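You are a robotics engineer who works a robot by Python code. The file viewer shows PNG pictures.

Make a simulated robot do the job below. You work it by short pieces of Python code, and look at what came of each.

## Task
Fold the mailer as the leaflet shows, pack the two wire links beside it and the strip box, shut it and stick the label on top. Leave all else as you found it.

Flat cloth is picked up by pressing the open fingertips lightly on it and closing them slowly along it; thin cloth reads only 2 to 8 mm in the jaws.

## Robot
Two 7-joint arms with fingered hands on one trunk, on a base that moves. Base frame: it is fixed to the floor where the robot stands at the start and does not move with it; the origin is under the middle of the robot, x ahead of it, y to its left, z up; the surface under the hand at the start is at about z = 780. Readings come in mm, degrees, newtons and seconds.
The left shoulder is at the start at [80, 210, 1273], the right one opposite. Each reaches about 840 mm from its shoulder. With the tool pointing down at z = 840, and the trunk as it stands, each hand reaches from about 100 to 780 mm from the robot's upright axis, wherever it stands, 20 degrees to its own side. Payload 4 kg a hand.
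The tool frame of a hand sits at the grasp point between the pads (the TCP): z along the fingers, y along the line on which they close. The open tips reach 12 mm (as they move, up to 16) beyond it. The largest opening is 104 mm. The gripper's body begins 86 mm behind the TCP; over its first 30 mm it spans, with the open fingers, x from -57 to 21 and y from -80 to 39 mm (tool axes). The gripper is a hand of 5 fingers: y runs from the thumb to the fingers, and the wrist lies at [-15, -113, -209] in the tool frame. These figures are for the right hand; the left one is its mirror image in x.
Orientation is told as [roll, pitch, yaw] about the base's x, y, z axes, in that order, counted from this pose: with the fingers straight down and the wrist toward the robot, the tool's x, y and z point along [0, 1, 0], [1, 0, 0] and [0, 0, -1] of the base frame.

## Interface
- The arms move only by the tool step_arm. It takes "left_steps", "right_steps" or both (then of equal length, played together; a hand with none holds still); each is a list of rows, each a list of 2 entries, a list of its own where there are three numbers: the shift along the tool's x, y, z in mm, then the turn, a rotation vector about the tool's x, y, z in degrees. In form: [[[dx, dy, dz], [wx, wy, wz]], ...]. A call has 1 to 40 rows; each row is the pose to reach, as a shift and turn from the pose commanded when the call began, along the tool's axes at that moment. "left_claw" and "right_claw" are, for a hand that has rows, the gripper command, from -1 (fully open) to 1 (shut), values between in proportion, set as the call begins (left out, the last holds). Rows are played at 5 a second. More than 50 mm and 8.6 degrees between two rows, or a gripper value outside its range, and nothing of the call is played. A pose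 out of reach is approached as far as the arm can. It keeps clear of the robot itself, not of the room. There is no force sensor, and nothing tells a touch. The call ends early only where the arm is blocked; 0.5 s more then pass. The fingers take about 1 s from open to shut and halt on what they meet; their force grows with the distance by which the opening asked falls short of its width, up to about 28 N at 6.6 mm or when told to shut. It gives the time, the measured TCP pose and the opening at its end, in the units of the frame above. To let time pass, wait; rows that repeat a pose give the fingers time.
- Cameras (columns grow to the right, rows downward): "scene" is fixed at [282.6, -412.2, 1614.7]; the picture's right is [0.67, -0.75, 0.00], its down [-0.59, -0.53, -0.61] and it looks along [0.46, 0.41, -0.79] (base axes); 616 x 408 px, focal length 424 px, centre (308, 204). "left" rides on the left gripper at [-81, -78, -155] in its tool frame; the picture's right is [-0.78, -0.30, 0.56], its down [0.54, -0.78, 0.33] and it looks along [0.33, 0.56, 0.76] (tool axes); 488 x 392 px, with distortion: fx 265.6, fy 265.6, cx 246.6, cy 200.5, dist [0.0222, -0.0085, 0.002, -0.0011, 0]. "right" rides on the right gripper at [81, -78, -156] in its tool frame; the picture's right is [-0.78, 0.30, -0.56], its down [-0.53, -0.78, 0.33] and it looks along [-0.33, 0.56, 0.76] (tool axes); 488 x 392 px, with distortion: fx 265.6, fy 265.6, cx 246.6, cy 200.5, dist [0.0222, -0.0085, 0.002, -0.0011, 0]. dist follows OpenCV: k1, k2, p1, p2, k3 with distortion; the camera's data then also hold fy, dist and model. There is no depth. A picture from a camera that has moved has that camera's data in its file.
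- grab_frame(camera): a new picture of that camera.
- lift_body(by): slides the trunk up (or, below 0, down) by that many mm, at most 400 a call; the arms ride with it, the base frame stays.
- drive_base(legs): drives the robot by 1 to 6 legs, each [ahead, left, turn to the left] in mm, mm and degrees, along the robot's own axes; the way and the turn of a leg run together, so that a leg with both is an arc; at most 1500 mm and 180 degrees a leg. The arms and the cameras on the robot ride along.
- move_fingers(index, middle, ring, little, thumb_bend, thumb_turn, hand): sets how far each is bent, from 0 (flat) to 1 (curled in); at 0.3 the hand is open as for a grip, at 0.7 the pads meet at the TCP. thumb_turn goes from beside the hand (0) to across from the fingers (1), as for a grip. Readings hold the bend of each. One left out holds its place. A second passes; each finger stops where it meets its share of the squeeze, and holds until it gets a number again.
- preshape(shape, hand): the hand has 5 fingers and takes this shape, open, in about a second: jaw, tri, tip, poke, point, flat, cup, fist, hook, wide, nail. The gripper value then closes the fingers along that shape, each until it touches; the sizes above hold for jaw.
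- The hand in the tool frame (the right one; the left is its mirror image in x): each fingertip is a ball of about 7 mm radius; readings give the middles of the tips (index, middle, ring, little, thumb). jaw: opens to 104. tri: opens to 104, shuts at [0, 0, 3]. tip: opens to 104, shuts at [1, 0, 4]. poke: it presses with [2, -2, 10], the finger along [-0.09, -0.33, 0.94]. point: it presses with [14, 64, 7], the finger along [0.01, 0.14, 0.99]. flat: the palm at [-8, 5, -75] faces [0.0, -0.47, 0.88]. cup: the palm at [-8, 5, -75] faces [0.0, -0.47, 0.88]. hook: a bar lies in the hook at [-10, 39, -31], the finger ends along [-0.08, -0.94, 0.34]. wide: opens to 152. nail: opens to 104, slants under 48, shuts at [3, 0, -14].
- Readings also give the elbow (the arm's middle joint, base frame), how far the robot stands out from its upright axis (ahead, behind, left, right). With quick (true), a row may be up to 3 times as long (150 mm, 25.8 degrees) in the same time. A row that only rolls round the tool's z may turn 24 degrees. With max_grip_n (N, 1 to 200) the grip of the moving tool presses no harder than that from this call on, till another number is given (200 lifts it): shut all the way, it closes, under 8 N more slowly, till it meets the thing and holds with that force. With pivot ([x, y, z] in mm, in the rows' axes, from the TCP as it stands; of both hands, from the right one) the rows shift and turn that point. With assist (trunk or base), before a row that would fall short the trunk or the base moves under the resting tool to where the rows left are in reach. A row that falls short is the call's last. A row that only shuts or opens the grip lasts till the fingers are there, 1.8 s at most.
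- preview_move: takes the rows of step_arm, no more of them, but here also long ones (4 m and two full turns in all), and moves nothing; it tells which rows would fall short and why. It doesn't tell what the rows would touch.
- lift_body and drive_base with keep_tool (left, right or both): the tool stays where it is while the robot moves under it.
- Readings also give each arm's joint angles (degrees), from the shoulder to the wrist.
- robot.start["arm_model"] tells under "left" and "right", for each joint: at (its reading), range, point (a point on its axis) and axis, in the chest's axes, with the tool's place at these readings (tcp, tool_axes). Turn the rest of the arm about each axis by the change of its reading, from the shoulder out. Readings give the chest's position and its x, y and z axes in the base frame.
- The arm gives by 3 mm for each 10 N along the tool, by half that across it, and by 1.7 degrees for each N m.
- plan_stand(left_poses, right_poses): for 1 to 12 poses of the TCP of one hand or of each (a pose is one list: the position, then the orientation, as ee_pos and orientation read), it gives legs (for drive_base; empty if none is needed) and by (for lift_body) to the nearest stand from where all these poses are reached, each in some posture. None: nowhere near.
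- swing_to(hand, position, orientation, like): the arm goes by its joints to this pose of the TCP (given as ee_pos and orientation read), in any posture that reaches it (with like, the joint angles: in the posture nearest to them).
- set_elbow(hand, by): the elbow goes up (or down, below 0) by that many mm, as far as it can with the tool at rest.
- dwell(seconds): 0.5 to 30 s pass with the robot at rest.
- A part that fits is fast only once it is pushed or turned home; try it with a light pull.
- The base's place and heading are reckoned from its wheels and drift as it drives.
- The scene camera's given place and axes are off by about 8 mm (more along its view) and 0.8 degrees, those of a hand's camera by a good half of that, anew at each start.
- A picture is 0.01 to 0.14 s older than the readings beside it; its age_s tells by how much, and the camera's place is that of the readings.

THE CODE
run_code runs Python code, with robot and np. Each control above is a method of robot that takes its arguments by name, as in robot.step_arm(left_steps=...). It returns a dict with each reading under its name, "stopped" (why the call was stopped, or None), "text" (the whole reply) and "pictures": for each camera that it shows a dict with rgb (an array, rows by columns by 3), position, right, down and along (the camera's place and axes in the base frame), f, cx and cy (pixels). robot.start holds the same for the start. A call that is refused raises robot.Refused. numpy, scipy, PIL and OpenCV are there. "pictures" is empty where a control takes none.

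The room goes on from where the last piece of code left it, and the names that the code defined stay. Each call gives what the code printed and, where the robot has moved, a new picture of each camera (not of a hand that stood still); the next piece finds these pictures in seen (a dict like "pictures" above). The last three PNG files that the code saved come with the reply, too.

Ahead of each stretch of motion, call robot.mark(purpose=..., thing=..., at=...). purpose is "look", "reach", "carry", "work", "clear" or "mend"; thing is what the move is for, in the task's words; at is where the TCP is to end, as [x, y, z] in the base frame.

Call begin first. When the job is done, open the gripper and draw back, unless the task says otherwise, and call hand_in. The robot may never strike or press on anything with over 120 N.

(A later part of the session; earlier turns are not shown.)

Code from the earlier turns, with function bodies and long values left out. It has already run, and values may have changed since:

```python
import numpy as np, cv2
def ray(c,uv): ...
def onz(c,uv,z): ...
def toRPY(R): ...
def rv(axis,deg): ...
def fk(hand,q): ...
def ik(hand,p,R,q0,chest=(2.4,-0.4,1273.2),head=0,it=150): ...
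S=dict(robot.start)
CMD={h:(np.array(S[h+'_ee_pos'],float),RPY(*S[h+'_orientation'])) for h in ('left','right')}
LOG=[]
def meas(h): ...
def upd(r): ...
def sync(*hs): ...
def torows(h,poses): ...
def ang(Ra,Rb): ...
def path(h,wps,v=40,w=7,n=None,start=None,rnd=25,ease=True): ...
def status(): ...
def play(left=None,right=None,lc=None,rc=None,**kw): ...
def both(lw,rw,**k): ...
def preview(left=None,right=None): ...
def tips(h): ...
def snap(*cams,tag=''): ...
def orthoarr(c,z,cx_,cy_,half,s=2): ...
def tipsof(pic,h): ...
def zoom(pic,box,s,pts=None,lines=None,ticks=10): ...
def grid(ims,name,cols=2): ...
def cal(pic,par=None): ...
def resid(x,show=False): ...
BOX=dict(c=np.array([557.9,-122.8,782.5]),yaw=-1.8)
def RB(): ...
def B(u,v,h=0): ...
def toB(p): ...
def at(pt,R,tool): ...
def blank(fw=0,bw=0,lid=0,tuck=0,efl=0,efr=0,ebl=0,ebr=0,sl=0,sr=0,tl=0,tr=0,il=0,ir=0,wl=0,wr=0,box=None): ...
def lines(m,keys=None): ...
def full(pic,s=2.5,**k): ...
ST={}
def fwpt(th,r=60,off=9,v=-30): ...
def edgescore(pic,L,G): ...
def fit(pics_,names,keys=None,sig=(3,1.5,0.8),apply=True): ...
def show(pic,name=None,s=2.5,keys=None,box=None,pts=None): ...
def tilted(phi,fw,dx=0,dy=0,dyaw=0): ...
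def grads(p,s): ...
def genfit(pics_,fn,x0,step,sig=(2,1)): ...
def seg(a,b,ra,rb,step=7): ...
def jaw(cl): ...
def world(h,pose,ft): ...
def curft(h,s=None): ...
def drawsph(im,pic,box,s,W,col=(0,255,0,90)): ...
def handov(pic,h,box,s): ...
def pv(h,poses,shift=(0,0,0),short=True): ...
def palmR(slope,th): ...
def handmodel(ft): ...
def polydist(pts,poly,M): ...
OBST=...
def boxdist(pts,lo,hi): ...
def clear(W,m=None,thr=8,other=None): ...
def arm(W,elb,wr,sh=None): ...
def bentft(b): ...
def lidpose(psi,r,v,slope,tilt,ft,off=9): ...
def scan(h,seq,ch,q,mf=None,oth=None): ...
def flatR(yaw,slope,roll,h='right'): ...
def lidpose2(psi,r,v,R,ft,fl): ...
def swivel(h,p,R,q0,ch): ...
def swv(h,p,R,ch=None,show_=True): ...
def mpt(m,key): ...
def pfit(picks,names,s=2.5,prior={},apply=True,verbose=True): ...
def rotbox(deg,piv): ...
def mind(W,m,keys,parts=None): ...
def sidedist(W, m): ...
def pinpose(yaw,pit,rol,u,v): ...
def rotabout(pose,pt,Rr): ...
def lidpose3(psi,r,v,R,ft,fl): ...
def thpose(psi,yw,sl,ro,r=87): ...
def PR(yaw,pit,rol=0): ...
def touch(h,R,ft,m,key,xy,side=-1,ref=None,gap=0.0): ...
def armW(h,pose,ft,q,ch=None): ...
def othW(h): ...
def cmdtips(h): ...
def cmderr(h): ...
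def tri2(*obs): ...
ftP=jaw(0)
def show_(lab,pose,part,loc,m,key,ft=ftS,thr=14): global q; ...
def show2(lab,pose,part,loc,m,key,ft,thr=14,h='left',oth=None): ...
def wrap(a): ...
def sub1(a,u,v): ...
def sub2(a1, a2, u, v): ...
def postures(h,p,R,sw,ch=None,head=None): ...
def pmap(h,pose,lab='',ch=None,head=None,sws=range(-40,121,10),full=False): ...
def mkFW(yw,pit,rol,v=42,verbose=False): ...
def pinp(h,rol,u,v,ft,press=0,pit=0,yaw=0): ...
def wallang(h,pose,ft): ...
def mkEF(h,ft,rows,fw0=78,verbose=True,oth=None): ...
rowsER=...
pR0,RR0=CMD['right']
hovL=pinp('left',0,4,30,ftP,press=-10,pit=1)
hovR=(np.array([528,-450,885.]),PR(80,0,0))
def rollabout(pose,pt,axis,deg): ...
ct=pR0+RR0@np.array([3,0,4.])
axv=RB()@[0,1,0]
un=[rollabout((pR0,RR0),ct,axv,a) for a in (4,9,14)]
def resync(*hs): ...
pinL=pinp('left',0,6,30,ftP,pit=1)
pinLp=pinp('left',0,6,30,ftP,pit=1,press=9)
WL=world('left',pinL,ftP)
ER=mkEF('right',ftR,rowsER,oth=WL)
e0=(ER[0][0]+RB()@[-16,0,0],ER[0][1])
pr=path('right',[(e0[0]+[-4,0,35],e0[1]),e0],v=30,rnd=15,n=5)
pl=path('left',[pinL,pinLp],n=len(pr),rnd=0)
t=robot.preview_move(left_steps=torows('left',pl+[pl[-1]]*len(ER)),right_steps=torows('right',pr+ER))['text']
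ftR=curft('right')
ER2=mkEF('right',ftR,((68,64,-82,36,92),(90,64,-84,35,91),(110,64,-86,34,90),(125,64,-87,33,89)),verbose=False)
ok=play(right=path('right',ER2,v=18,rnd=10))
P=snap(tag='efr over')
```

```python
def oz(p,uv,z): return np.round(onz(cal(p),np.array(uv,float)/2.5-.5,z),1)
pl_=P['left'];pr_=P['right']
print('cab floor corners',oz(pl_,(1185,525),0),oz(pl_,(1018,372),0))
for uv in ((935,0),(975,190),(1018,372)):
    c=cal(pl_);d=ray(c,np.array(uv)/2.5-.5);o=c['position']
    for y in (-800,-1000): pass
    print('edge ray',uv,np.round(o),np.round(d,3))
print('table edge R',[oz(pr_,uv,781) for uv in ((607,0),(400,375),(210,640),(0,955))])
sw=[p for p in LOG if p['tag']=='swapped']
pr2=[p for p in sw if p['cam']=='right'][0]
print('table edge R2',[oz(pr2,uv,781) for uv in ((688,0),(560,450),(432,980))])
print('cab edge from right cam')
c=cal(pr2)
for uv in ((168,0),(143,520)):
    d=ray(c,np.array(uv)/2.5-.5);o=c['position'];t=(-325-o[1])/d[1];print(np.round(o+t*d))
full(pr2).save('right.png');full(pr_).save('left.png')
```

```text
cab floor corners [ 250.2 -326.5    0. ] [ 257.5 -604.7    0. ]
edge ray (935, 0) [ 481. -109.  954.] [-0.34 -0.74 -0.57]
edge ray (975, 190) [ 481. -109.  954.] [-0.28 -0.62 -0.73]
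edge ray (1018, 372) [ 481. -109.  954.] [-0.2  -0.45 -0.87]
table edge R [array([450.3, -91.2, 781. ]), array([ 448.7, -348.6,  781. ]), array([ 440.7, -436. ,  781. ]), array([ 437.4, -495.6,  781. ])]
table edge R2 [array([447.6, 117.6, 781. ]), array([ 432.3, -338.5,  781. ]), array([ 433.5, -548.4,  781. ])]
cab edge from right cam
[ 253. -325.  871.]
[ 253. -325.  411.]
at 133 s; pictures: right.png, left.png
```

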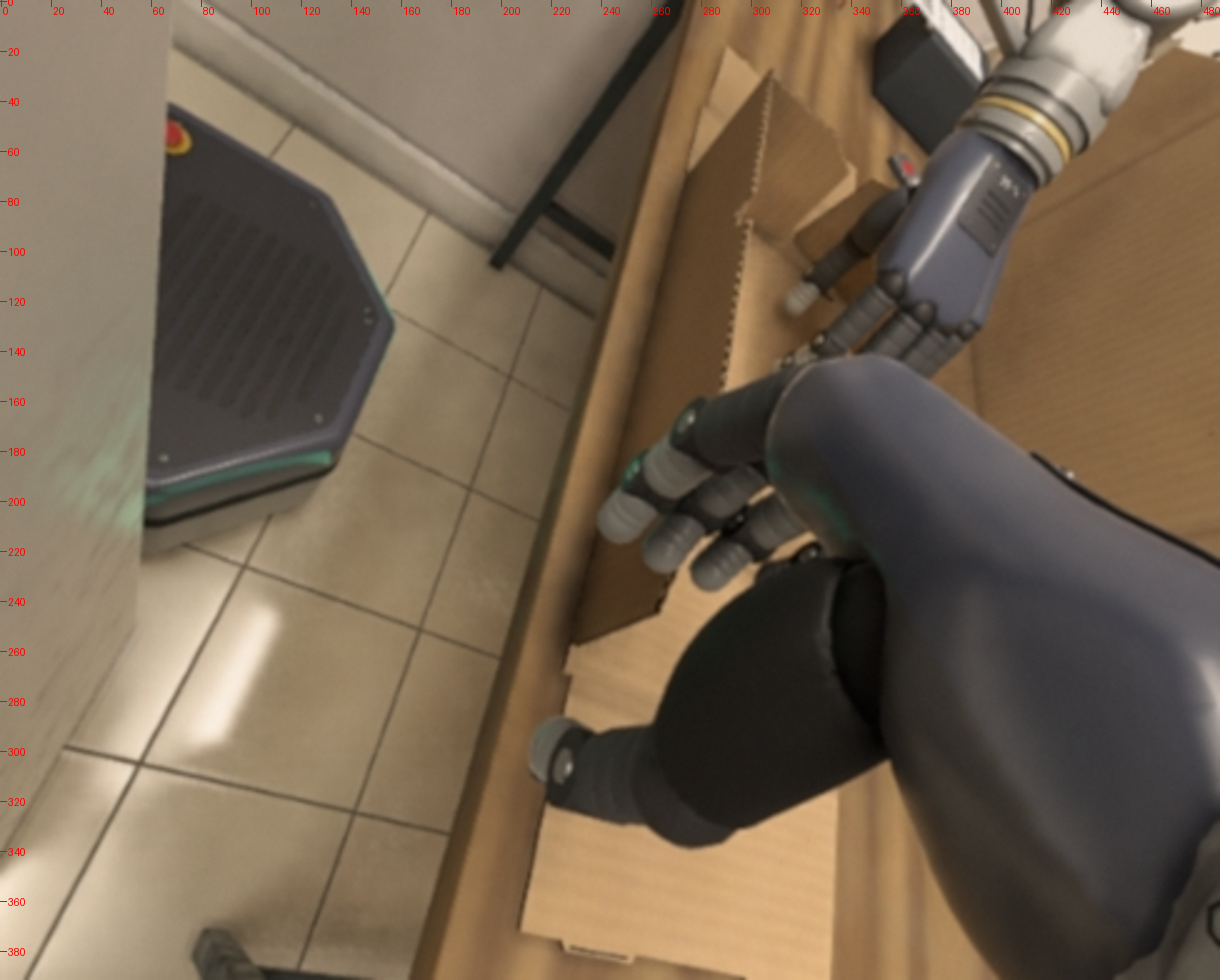

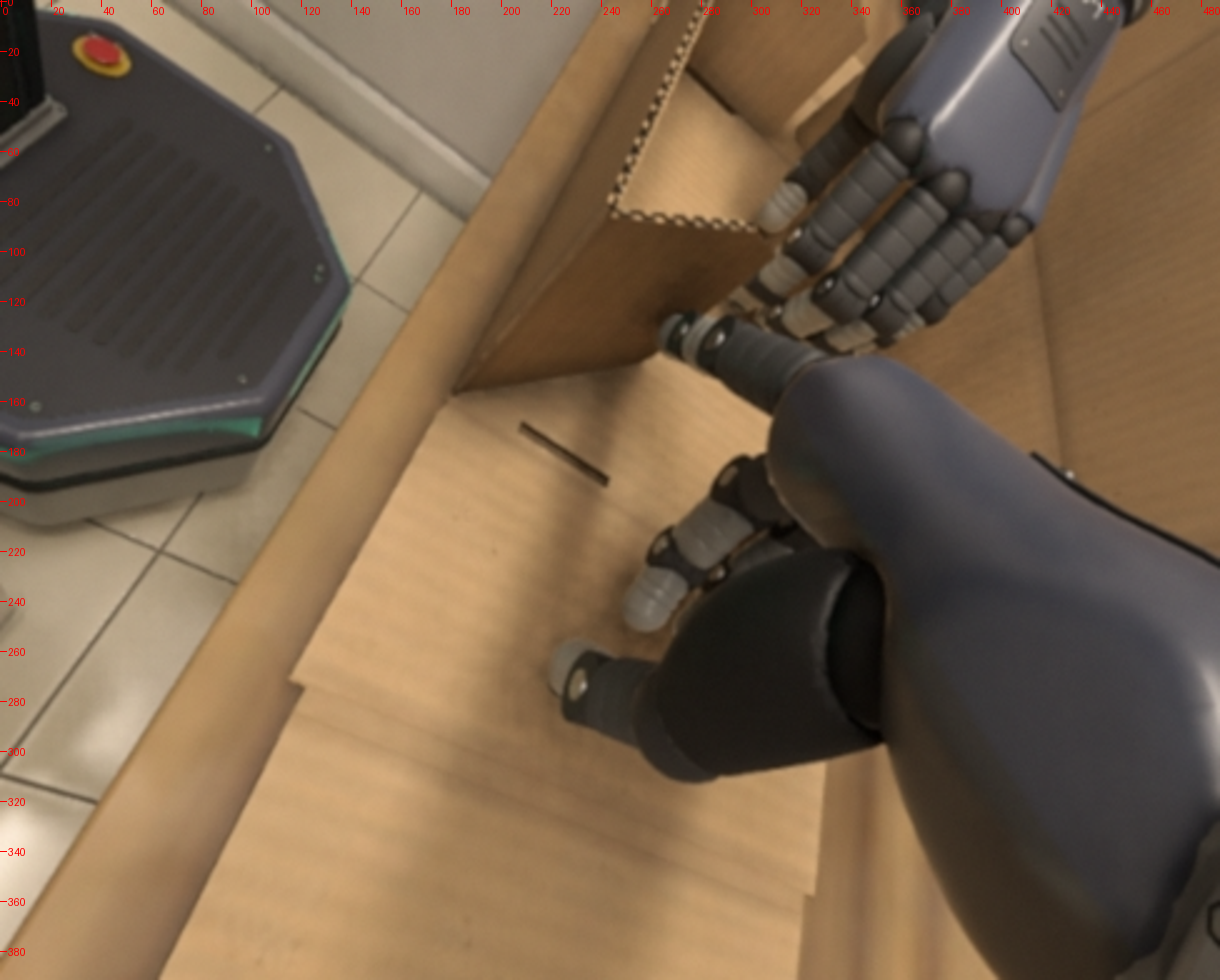

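```python
OBST['table']=((438,-690,745),(1120,-300,781.0));OBST['table2']=((444,-300,745),(1120,50,781.0));OBST['table3']=((451,50,745),(1120,560,781.0))
OBST['cabinet']=((-500,-900,0),(255,-324,952));OBST['wall']=((-500,565,0),(1200,700,2000))
BOX0=dict(BOX);BOX0['c']=BOX['c'].copy()
BOXT={'c':np.array([482,-80,782.5]),'yaw':-4.5,'tilt':(0,0)}
ftF=np.array([[9.5,85,-13],[-10.7,93,-8],[-31,87,-13],[-51,67,-25],[0,-13,3.]])
def sidestate(h,sw,phi): k=h[0];return {'s'+k:sw,'t'+k:phi/2,'i'+k:phi/2}
def sidepose(h,sw,phi,r,u,pit,rol,ft,yaw=0,ref=1):
    s=1 if h=='left' else -1
    m=blank(**{**ST,**sidestate(h,sw,phi)})
    pose,part,loc=touch(h,PR(-s*(90+yaw)+BOX['yaw'],pit,-s*rol),ft,m,'i'+h[0],(u,s*r),ref=ft[ref])
    return pose,part,loc,m
BOX.update(BOXT);ST.update(efr=92,fw=90)
pinT=pinp('left',0,6,30,ftP,pit=1);WL=world('left',pinT,ftP)
chD=np.array(S['chest position'])+[0,0,-80]
def rep(lab,h,pose,ft,m,key,q,ch,oth,thr=10):
    W,q,e,el,wr=armW(h,pose,ft,q,ch)
    s=1 if h=='left' else -1
    W['upper']=seg(ch+np.array([77,s*210,0]),el,50,50,15)
    print(lab,np.round(pose[0]),np.round(q).astype(int),round(e),np.round(el),np.round(wr),clear(W,{k:v for k,v in m.items() if k!=key},thr=thr,other=oth))
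    return q
q=S['right_joint angles']
for sw,phi,r,u,pit,rol,yw in ((-3,0,66,-72,14,6,3),(8,5,66,-72,14,6,3),(18,12,66,-68,14,5,3),(30,20,65,-55,14,4,2),(48,26,64,-35,14,2,1),(68,28,63,-18,14,0,0),(90,30,62,-10,14,0,0),(90,55,60,-10,14,0,0),(90,80,58,-10,14,0,0),(90,102,58,-10,12,0,0)):
    pose,part,loc,m=sidepose('right',sw,phi,r,u,pit,rol,ftF,yw)
    q=rep('%d/%d %s %s'%(sw,phi,part,np.round(loc)),'right',pose,ftF,m,'ir',q,chD,WL)
BOX.update(BOX0)
```

```text
-3/0 middle [-68. -92.  -8.] [ 374. -453.  713.] [  88   62 -115   41  122  -93 -137] 0 [ 205. -479. 1065.] [ 406. -614.  886.] little-TABLE 2, palm-TABLE 1, cam-CABINET 29, fore-CABINET 7
8/5 middle [-69. -92.  -8.] [ 373. -457.  762.] [  92   68 -116   51  125  -94 -132] 0 [ 186. -492. 1098.] [ 406. -618.  935.] cam-CABINET 29
18/12 middle [-66. -87.  -9.] [ 378. -447.  806.] [  95   74 -116   61  129  -93 -127] 0 [ 169. -499. 1127.] [ 407. -608.  979.] 
30/20 middle [-55. -65.  -8.] [ 392. -424.  846.] [  97   79 -114   72  132  -90 -120] 0 [ 157. -503. 1152.] [ 414. -586. 1021.] 
48/26 middle [-35. -64.  -9.] [ 414. -384.  884.] [  98   83 -111   83  135  -85 -111] 0 [ 149. -503. 1169.] [ 426. -545. 1059.] 
68/28 middle [-18. -63.  -9.] [ 433. -332.  906.] [  98   83 -109   94  135  -77 -103] 0 [ 149. -504. 1172.] [ 436. -494. 1081.] 
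90/30 middle [-10. -62.  -8.] [ 446. -271.  906.] [  95   81 -108  102  130  -69  -93] 0 [ 166. -505. 1157.] [ 448. -433. 1082.] 
90/55 middle [-10. -60.  -8.] [ 448. -249.  889.] [  93   78 -111  103  127  -65  -91] 0 [ 176. -504. 1145.] [ 450. -411. 1065.] 
90/80 middle [-10. -58.  -8.] [ 449. -237.  866.] [  92   75 -113  103  124  -62  -91] 0 [ 183. -501. 1129.] [ 451. -398. 1041.] 
90/102 middle [-10. -58.  -9.] [ 449. -234.  846.] [  91   73 -115  102  120  -60  -91] 0 [ 189. -500. 1121.] [ 452. -389. 1027.]
at 133 s; pictures: none, as the robot has not moved
```

```python
BOXT={'c':np.array([482,-68,782.5]),'yaw':-4.5,'tilt':(0,0)}
pL0,RL0=CMD['left']
light=(pL0+[0,0,5],RL0)
dy=BOXT['yaw']-BOX['yaw'];Rz_=rv([0,0,1],dy)
tgt=(BOXT['c']+Rz_@(light[0]-BOX['c']),Rz_@RL0)
pl=[CMD['left']]*3+[light]+path('left',[tgt],v=22,start=light)
hovR=(np.array([372,-490,812.]),PR(88,14,6))
pr=path('right',[ER2[2],ER2[1],(ER2[1][0]+[-4,-40,10],ER2[1][1])],v=22,rnd=8)
pr+=path('right',[hovR],v=25,start=pr[-1],n=len(pl)-len(pr))
print(len(pl),len(pr),tgt[0]);preview(left=pl,right=pr)
robot.mark(purpose='carry',thing='mailer',at=np.round(tgt[0]).tolist())
ok=play(left=pl,right=pr)
status()
BOX.update(BOXT);BOX['c']=BOXT['c'].copy()
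P=snap(tag='dragged')
for k in ('left','right','scene'): show(P[k],k+'.png',2.5)
```

```text
14 14 [493.29 -39.24 790.42]
every row is in reach
left fingertips at the last pose, as now bent (base frame): [[484.0, -72.0, 787.0], [500.0, -73.0, 787.0], [518.0, -74.0, 791.0], [532.0, -77.0, 804.0], [495.0, -6.0, 786.0]]
right fingertips at the last pose, as now bent (base frame): [[358.0, -407.0, 851.0], [383.0, -476.0, 810.0], [401.0, -477.0, 812.0], [416.0, -478.0, 823.0], [369.0, -503.0, 806.0]]
left [493.9 -39.2 795.2] [ -0.1  -0.6 -94.2] err [0.6 0.  4.8] dang [0.4 0.1 0.3] gap 52.2 q [-17.3, 10.4, -7.6, 79.3, 37.5, -77.3, -74.1] elb [245.0, 203.0, 987.4]
right [ 372.2 -490.   811.4] [  5.9 -14.2  88. ] err [ 0.2  0.  -0.6] dang [ 0.2 -0.1 -0. ] gap 90.1 q [84.9, 63.7, -113.8, 33.3, 123.9, -98.2, -141.3] elb [222.0, -482.1, 1158.3]
t 136.5 chest [133.3, -3.9, 1284.2] [126.8, 1.9, 0.3]
at 137 s; pictures: scene, right, left, left.png, right.png, scene.png
```

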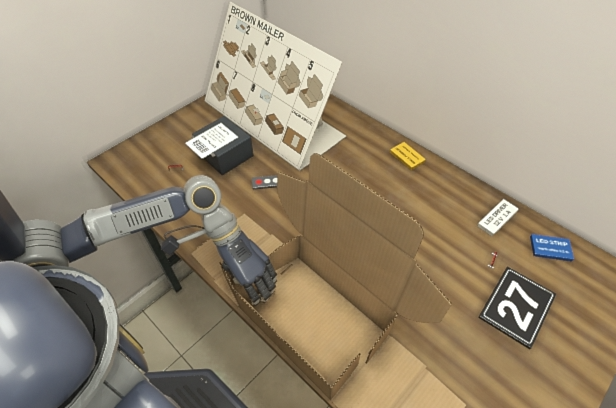

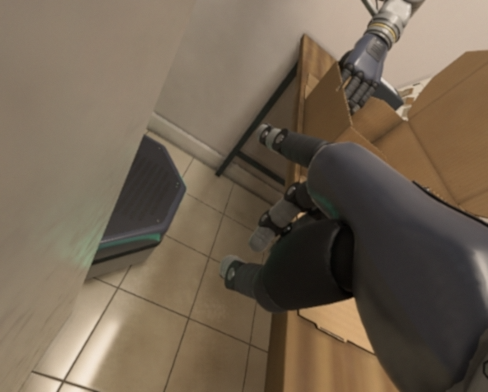

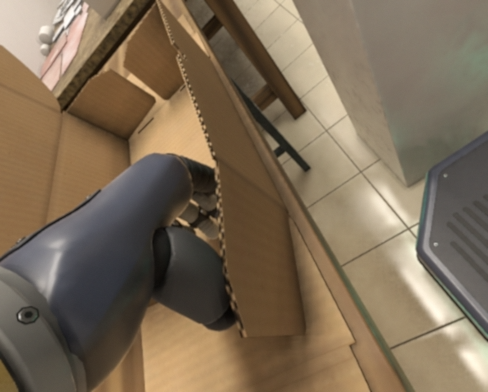

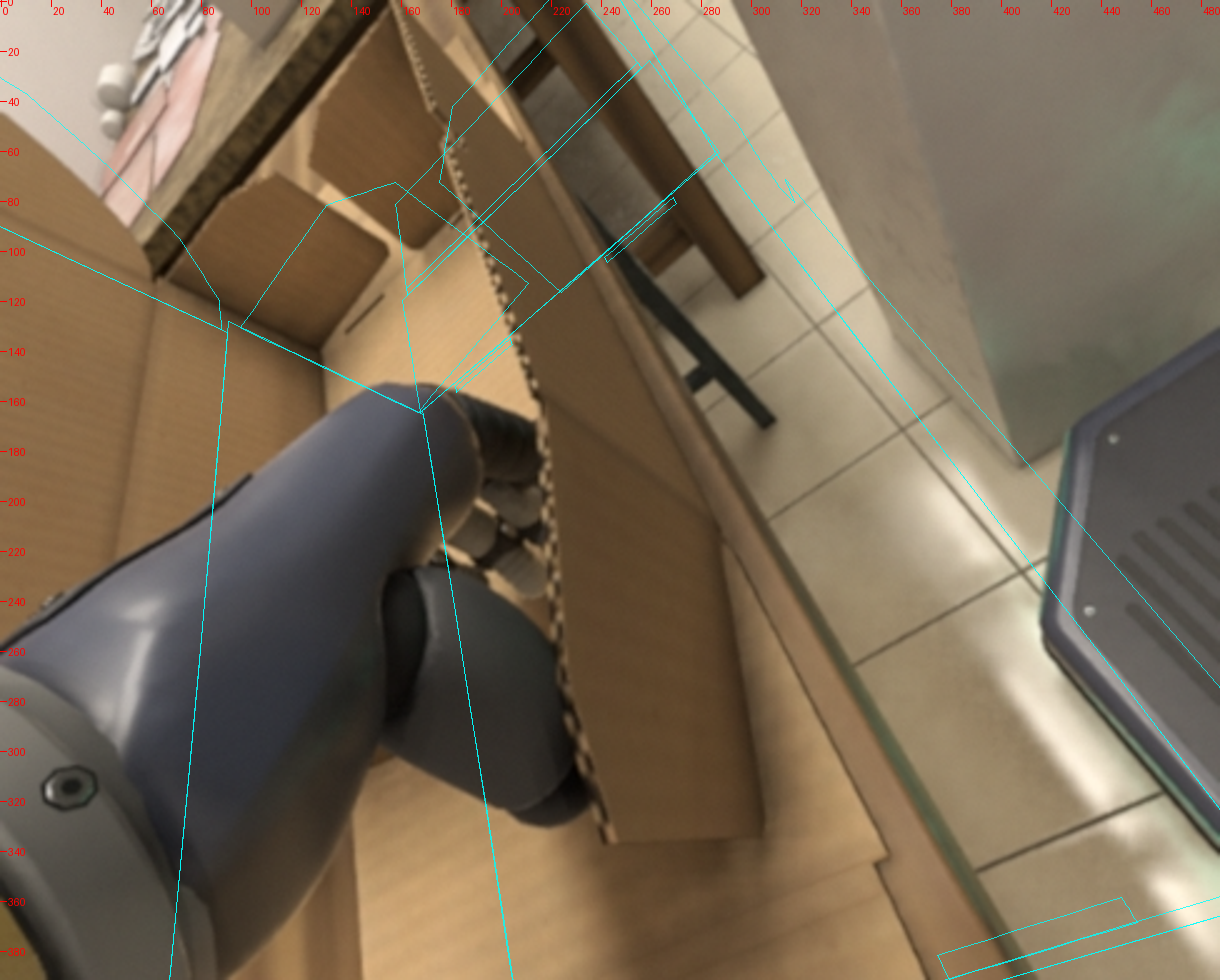

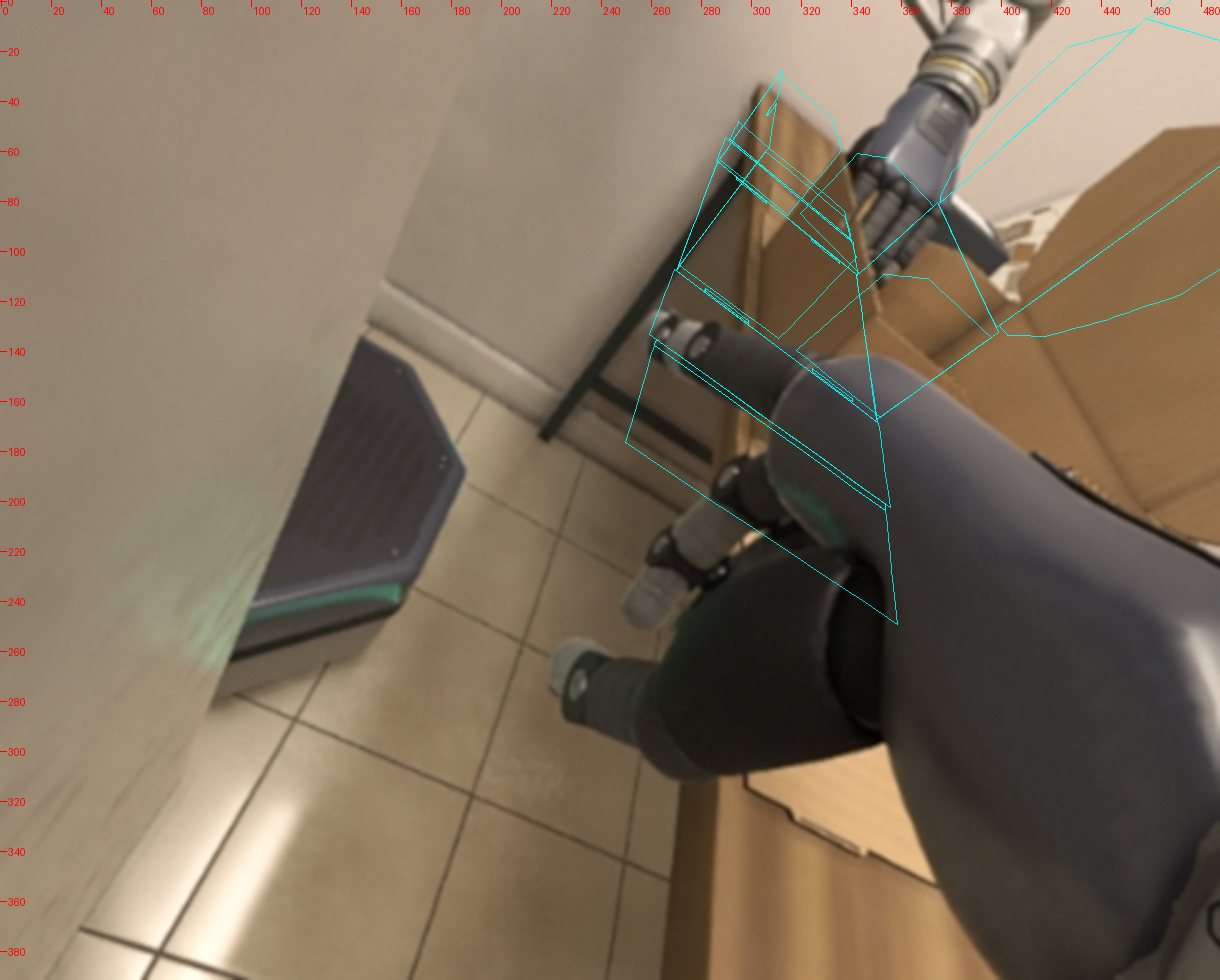

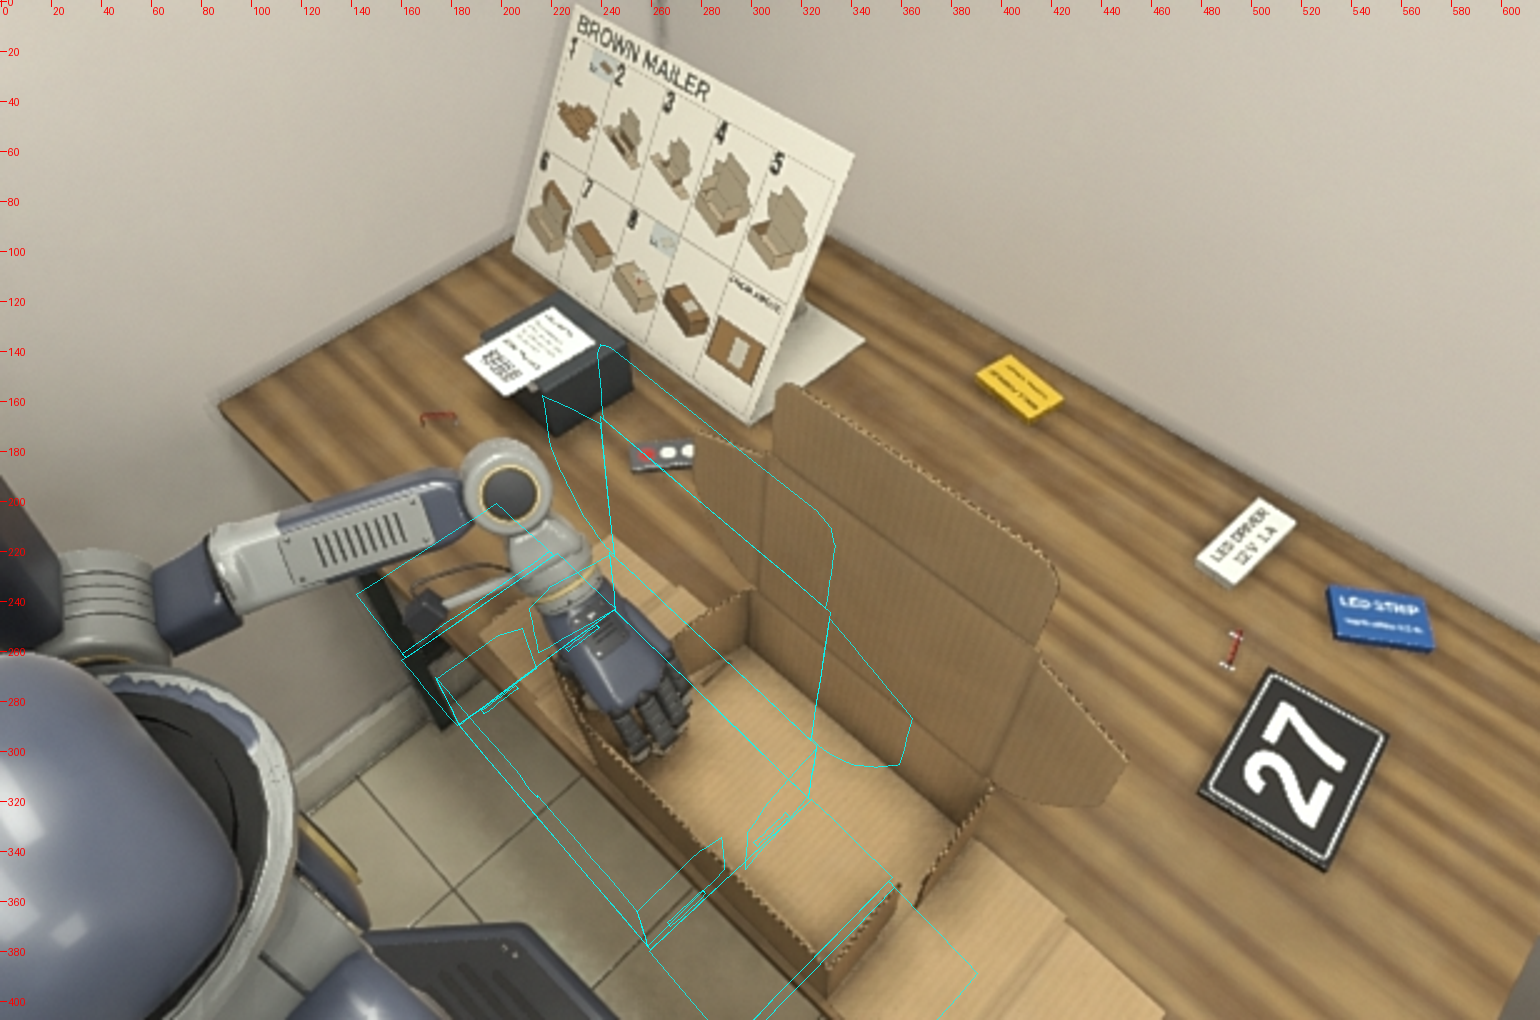

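```python
BOX['c']=np.array([545,-190,782.5]);BOX['yaw']=-1;ST.update(efl=20)
pfit([(P['left'],{'slot-11':(364,315),('sl',1):(889,857),('efl',1):(765,833),('efl',2):(612,842),('fw',7):(543,400),('ebr',1):(390,252),('efr',1):(412,250),('base',3):(322,348)}),
      (P['right'],{('ir',1):(745,788)}),
      (P['scene'],{('sr',2):(1065,916),('fw',1):(828,968),('bw',1):(993,787),('base',2):(748,646)})],['x','y','yaw','fw','efl','efr','ebr','bw'])
for k in ('left','scene'): show(P[k],k+'.png',2.5)
print(toB(CMD['left'][0]),[np.round(toB(t)) for t in tips('left')])
```

```text
c [ 540.19 -184.97  782.5 ] yaw -2.8 tilt [0 0] {'fw': 87.7, 'bw': 82.1, 'lid': 0.0, 'wr': 1.0, 'ebr': 89.7, 'efl': 15.3, 'ebl': 84.0, 'efr': 90.8}
rms 2.08 [('left', ('fw', 7), [-2.3, -3.4]), ('right', ('ir', 1), [0.4, -6.6]), ('scene', ('bw', 1), [-0.5, -3.9])]
[-54.07 143.22   7.92] [array([-60., 111.,   9.]), array([-43., 111.,   9.]), array([-27., 109.,  13.]), array([-12., 107.,  26.]), array([-53., 176.,  10.])]
at 137 s; pictures: left.png, scene.png
```

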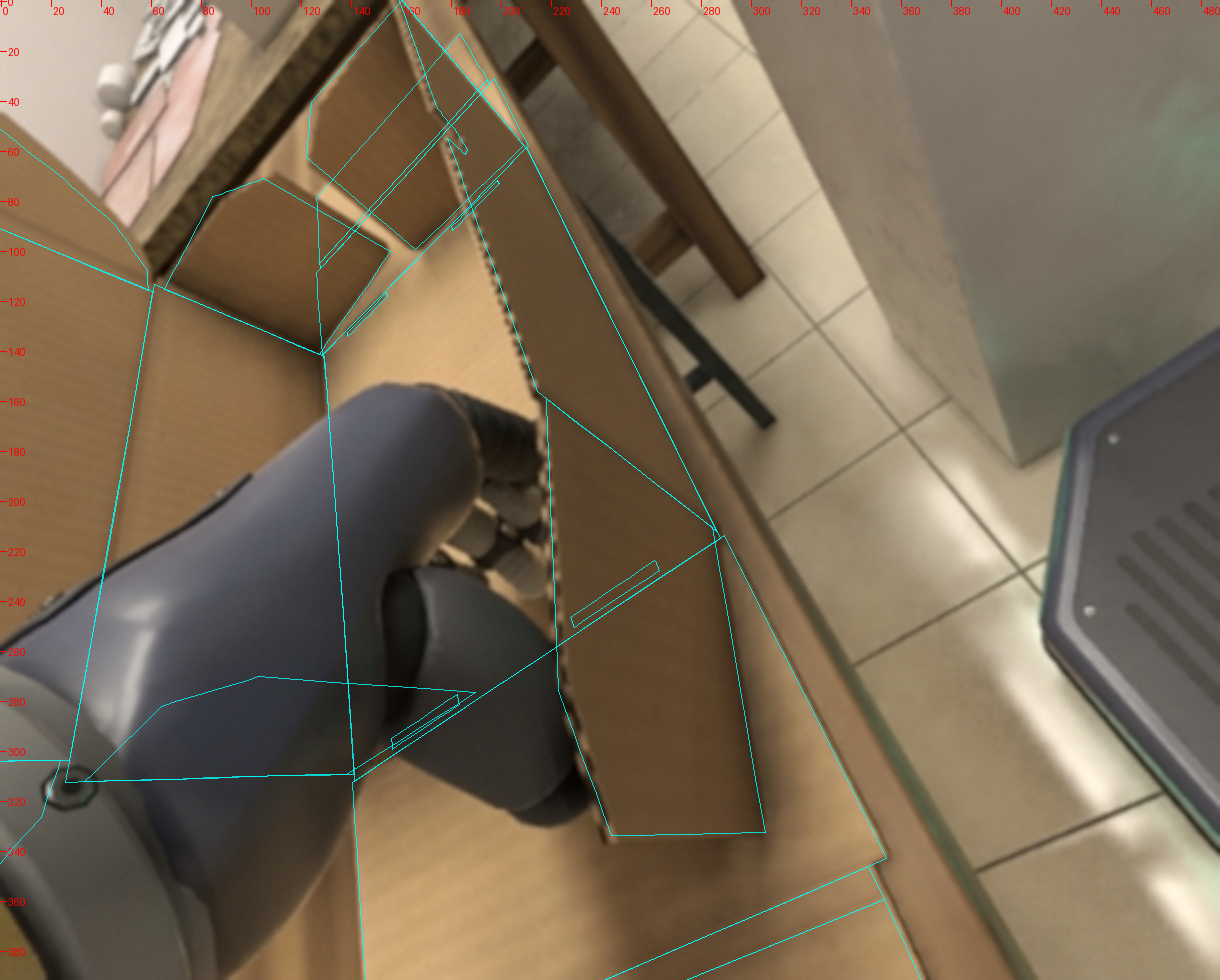

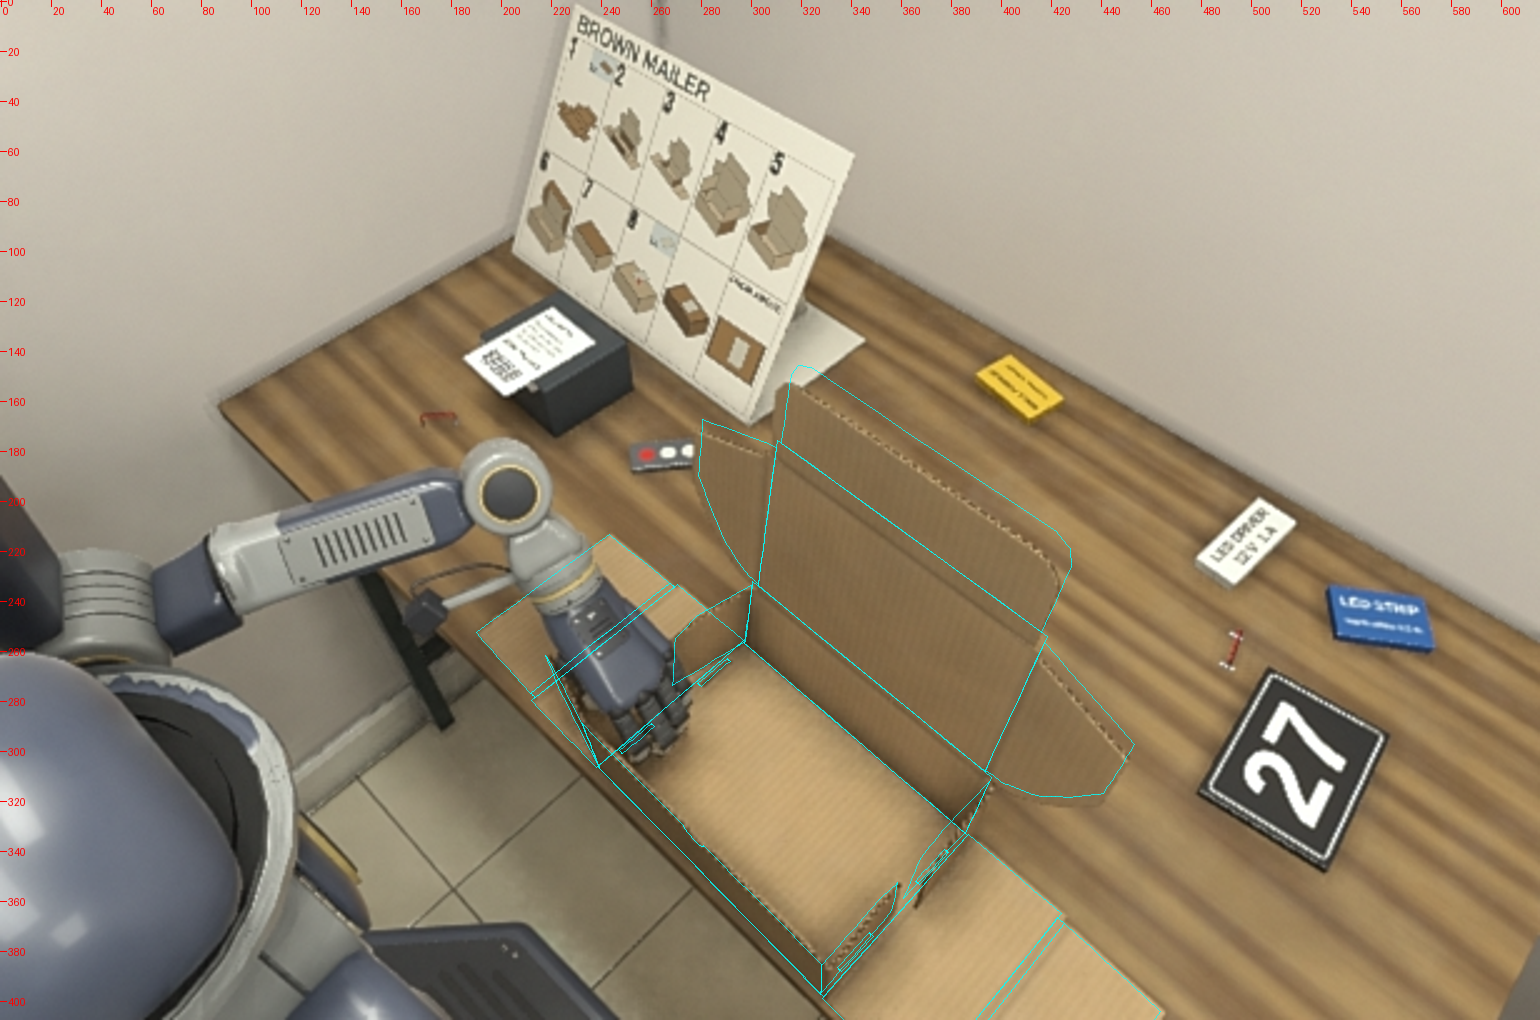

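```python
ST.update(bw=86,ebr=83,efl=50,fw=88)
pL0,RL0=CMD['left']
a1=(pL0+RB()@[26,-42,4],RL0)
pinch=(B(-87.5,-8,46),PR(BOX['yaw'],2,0))
pl=path('left',[a1],n=3,ease=False)
pl+=path('left',[(a1[0]+[0,-12,95],PR(-72,0,0)),(pinch[0]+[6,10,72],PR(-10,2,0)),(pinch[0]+[0,0,40],pinch[1]),pinch],v=40,w=7.1,rnd=18,start=a1)
m=blank(**ST);print(len(pl),[clear(world('left',p,ftP),m,thr=5) for p in pl])
t=robot.preview_move(left_steps=torows('left',pl))['text'];print(t[:100])
if t.startswith('every'):
    robot.mark(purpose='mend',thing='mailer',at=np.round(pinch[0]).tolist())
    ok=play(left=pl)
    status()
    P=snap(tag='pre pinch')
    for k in ('left','scene'): show(P[k],k+'.png',2.5)
```

```text
20 ['index-base -2, index-TABLE2 1, middle-base -3, middle-TABLE2 0, ring-base 1, ring-TABLE2 4, thumb-efl -17, thumb-sl -3, thumb-TABLE2 -0', 'index-base -1, index-TABLE2 2, middle-base -1, middle-TABLE2 2, ring-base 3, thumb-efl -7, thumb-sl -2, thumb-TABLE2 1', 'index-base 0, index-TABLE2 3, middle-base 0, middle-TABLE2 3, ring-base 4, thumb-base 1, thumb-sl -1, thumb-TABLE2 2', '', '', '', '', '', '', '', '', '', '', '', '', '', '', '', '', '']
every row is in reach
left fingertips at the last pose, as now bent (base frame): [[485.0, -196.0, 8
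left [ 452.8 -189.2  829.6] [ 0.1 -2.1 -3. ] err [ 0.4 -0.6  1.1] dang [ 0.1 -0.1 -0.2] gap 51.6 q [-59.1, 23.5, -19.6, 70.4, -30.2, -82.2, 76.0] elb [270.1, 126.6, 1001.6]
right [ 372.5 -490.1  811.3] [  5.9 -14.1  88. ] err [ 0.5 -0.1 -0.7] dang [ 0.1 -0.1 -0. ] gap 90.8 q [85.0, 63.7, -113.9, 33.4, 123.9, -98.1, -141.2] elb [220.2, -480.9, 1159.4]
t 140.9 chest [133.7, -4.1, 1284.2] [126.8, 1.9, 0.3]
at 141 s; pictures: scene, left, left.png, scene.png
```

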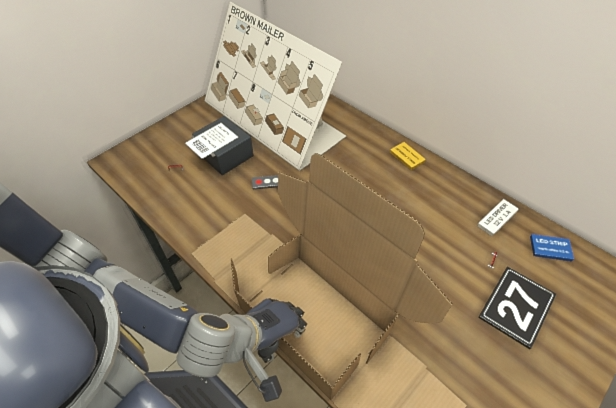

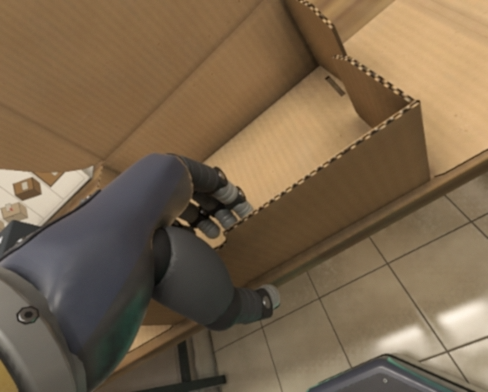

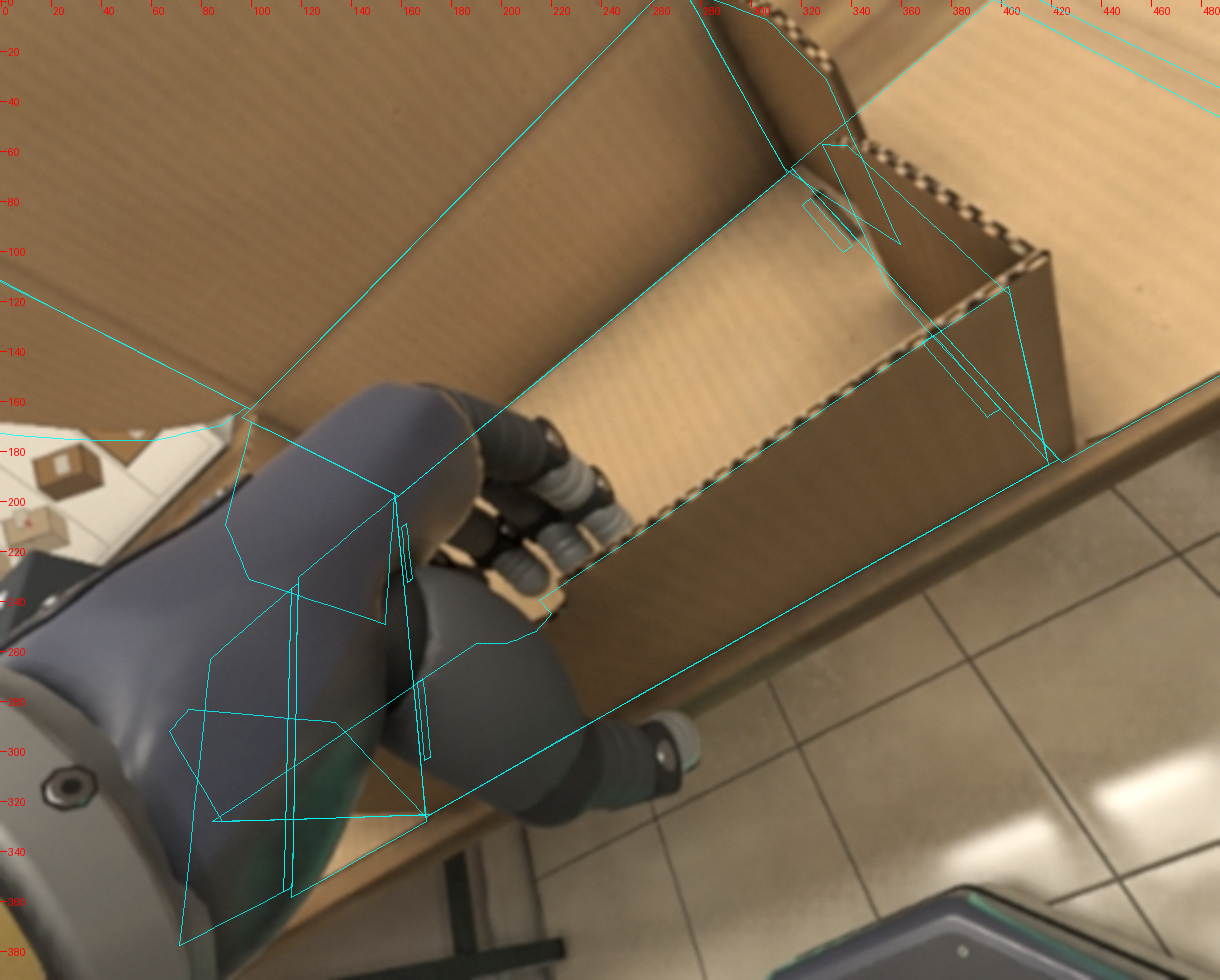

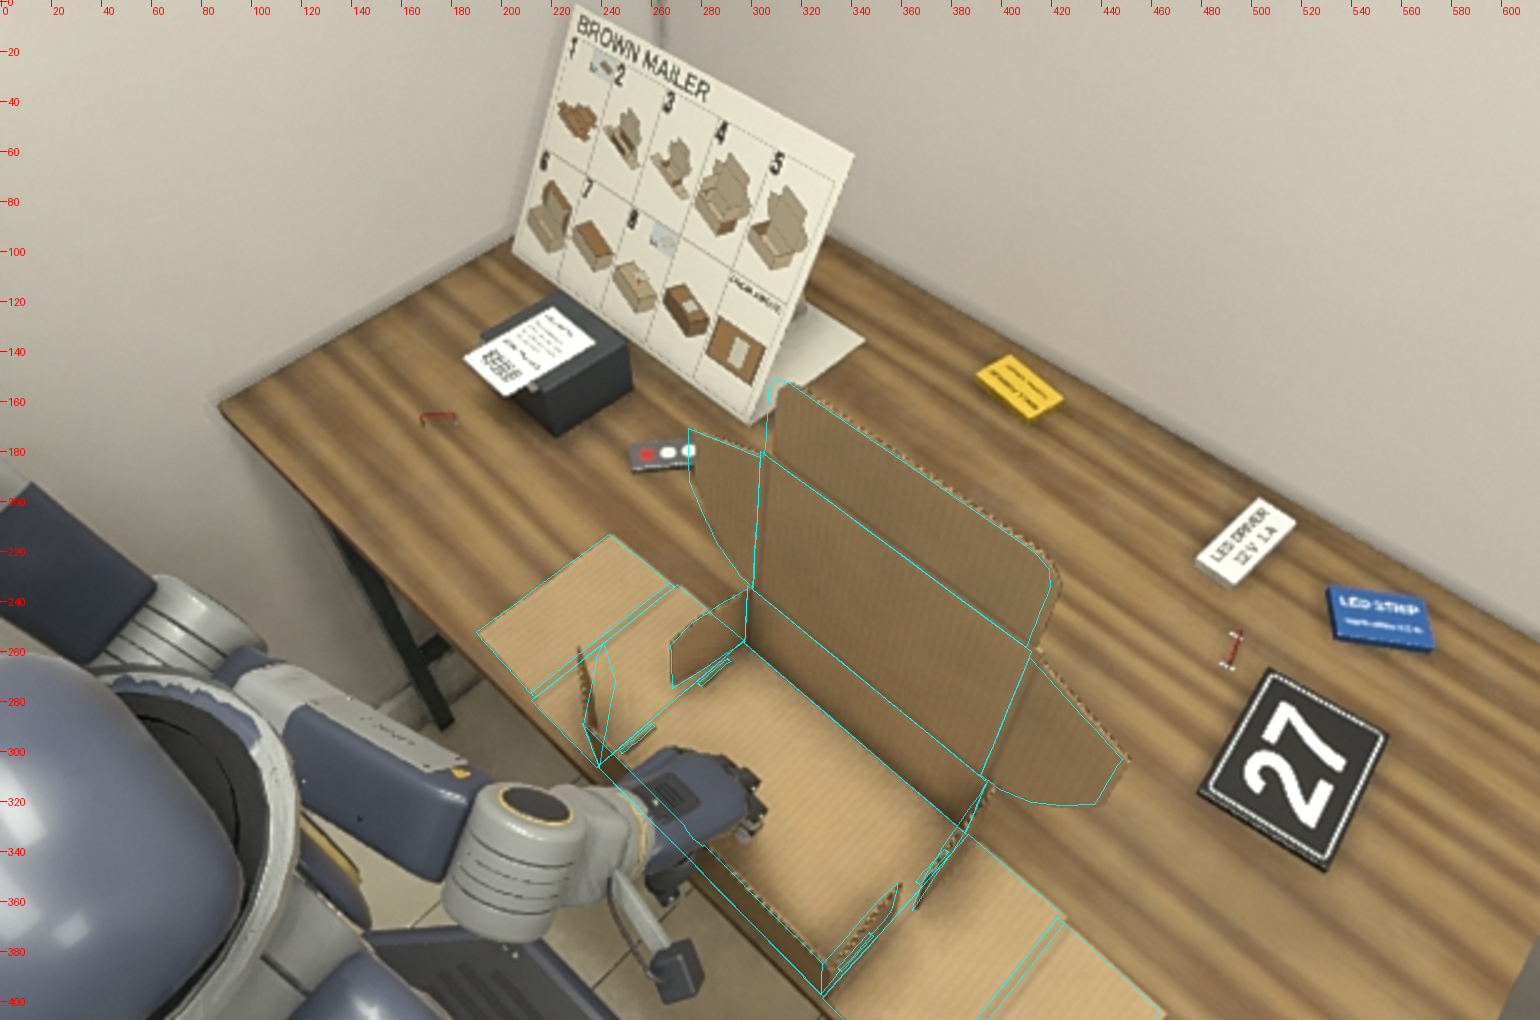

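```python
ST['efl']=35
pfit([(P['left'],{('fw',1):(1046,254),('fw',0):(1072,448),'slot-11':(838,215),('fw',2):(560,588),('bw',2):(255,415)})],['x','y','yaw','fw'],prior={'yaw':1})
p0,R0_=CMD['left']
dy=BOXT['yaw']-BOX['yaw'];Rz_=rv([0,0,1],dy)
tgt=(BOXT['c']+Rz_@(p0-BOX['c'])+[0,0,1],Rz_@R0_)
robot.mark(purpose='carry',thing='mailer',at=np.round(tgt[0]).tolist())
ok=play(left=[CMD['left']],lc=1.0)
print(S['left_finger_gap'],curft('left'))
ok=ok and play(left=path('left',[tgt],v=18))
status()
BOX.update(BOXT);BOX['c']=BOXT['c'].copy()
P=snap(tag='slid')
for k in ('left','right','scene'): show(P[k],k+'.png',2.5)
```

```text
c [ 539.17 -191.16  782.5 ] yaw -2.2 tilt [0 0] {'fw': 88.1, 'bw': 86.0, 'lid': 0.0, 'wr': 1.0, 'ebr': 83.0, 'efl': 35.0, 'ebl': 84.0, 'efr': 90.8}
rms 0.96 [('left', ('bw', 2), [-2.6, -0.3])]
0.3 [[  7.6   3.8   3.6]
 [-11.3   4.3   2.4]
 [-28.1   3.4   0.2]
 [-42.    2.1 -12.5]
 [  0.5  -8.2   2.4]]
left [395.9 -62.2 829.3] [ 0.1 -2.  -5.1] err [ 0.5 -0.3 -0.2] dang [ 0.1 -0.   0.1] gap 0.3 q [-54.3, -4.8, -19.6, 99.9, -38.0, -80.7, 69.5] elb [191.3, 250.9, 985.2]
right [ 372.2 -489.8  811.4] [  5.9 -14.1  88. ] err [ 0.2  0.2 -0.6] dang [ 0.1 -0.1 -0. ] gap 92.1 q [84.8, 63.6, -113.8, 33.1, 124.0, -98.3, -141.3] elb [219.3, -484.5, 1156.6]
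t 146.1 chest [131.7, -2.0, 1284.8] [126.8, 1.9, 0.3]
at 146 s; pictures: scene, left, left.png, right.png, scene.png
```

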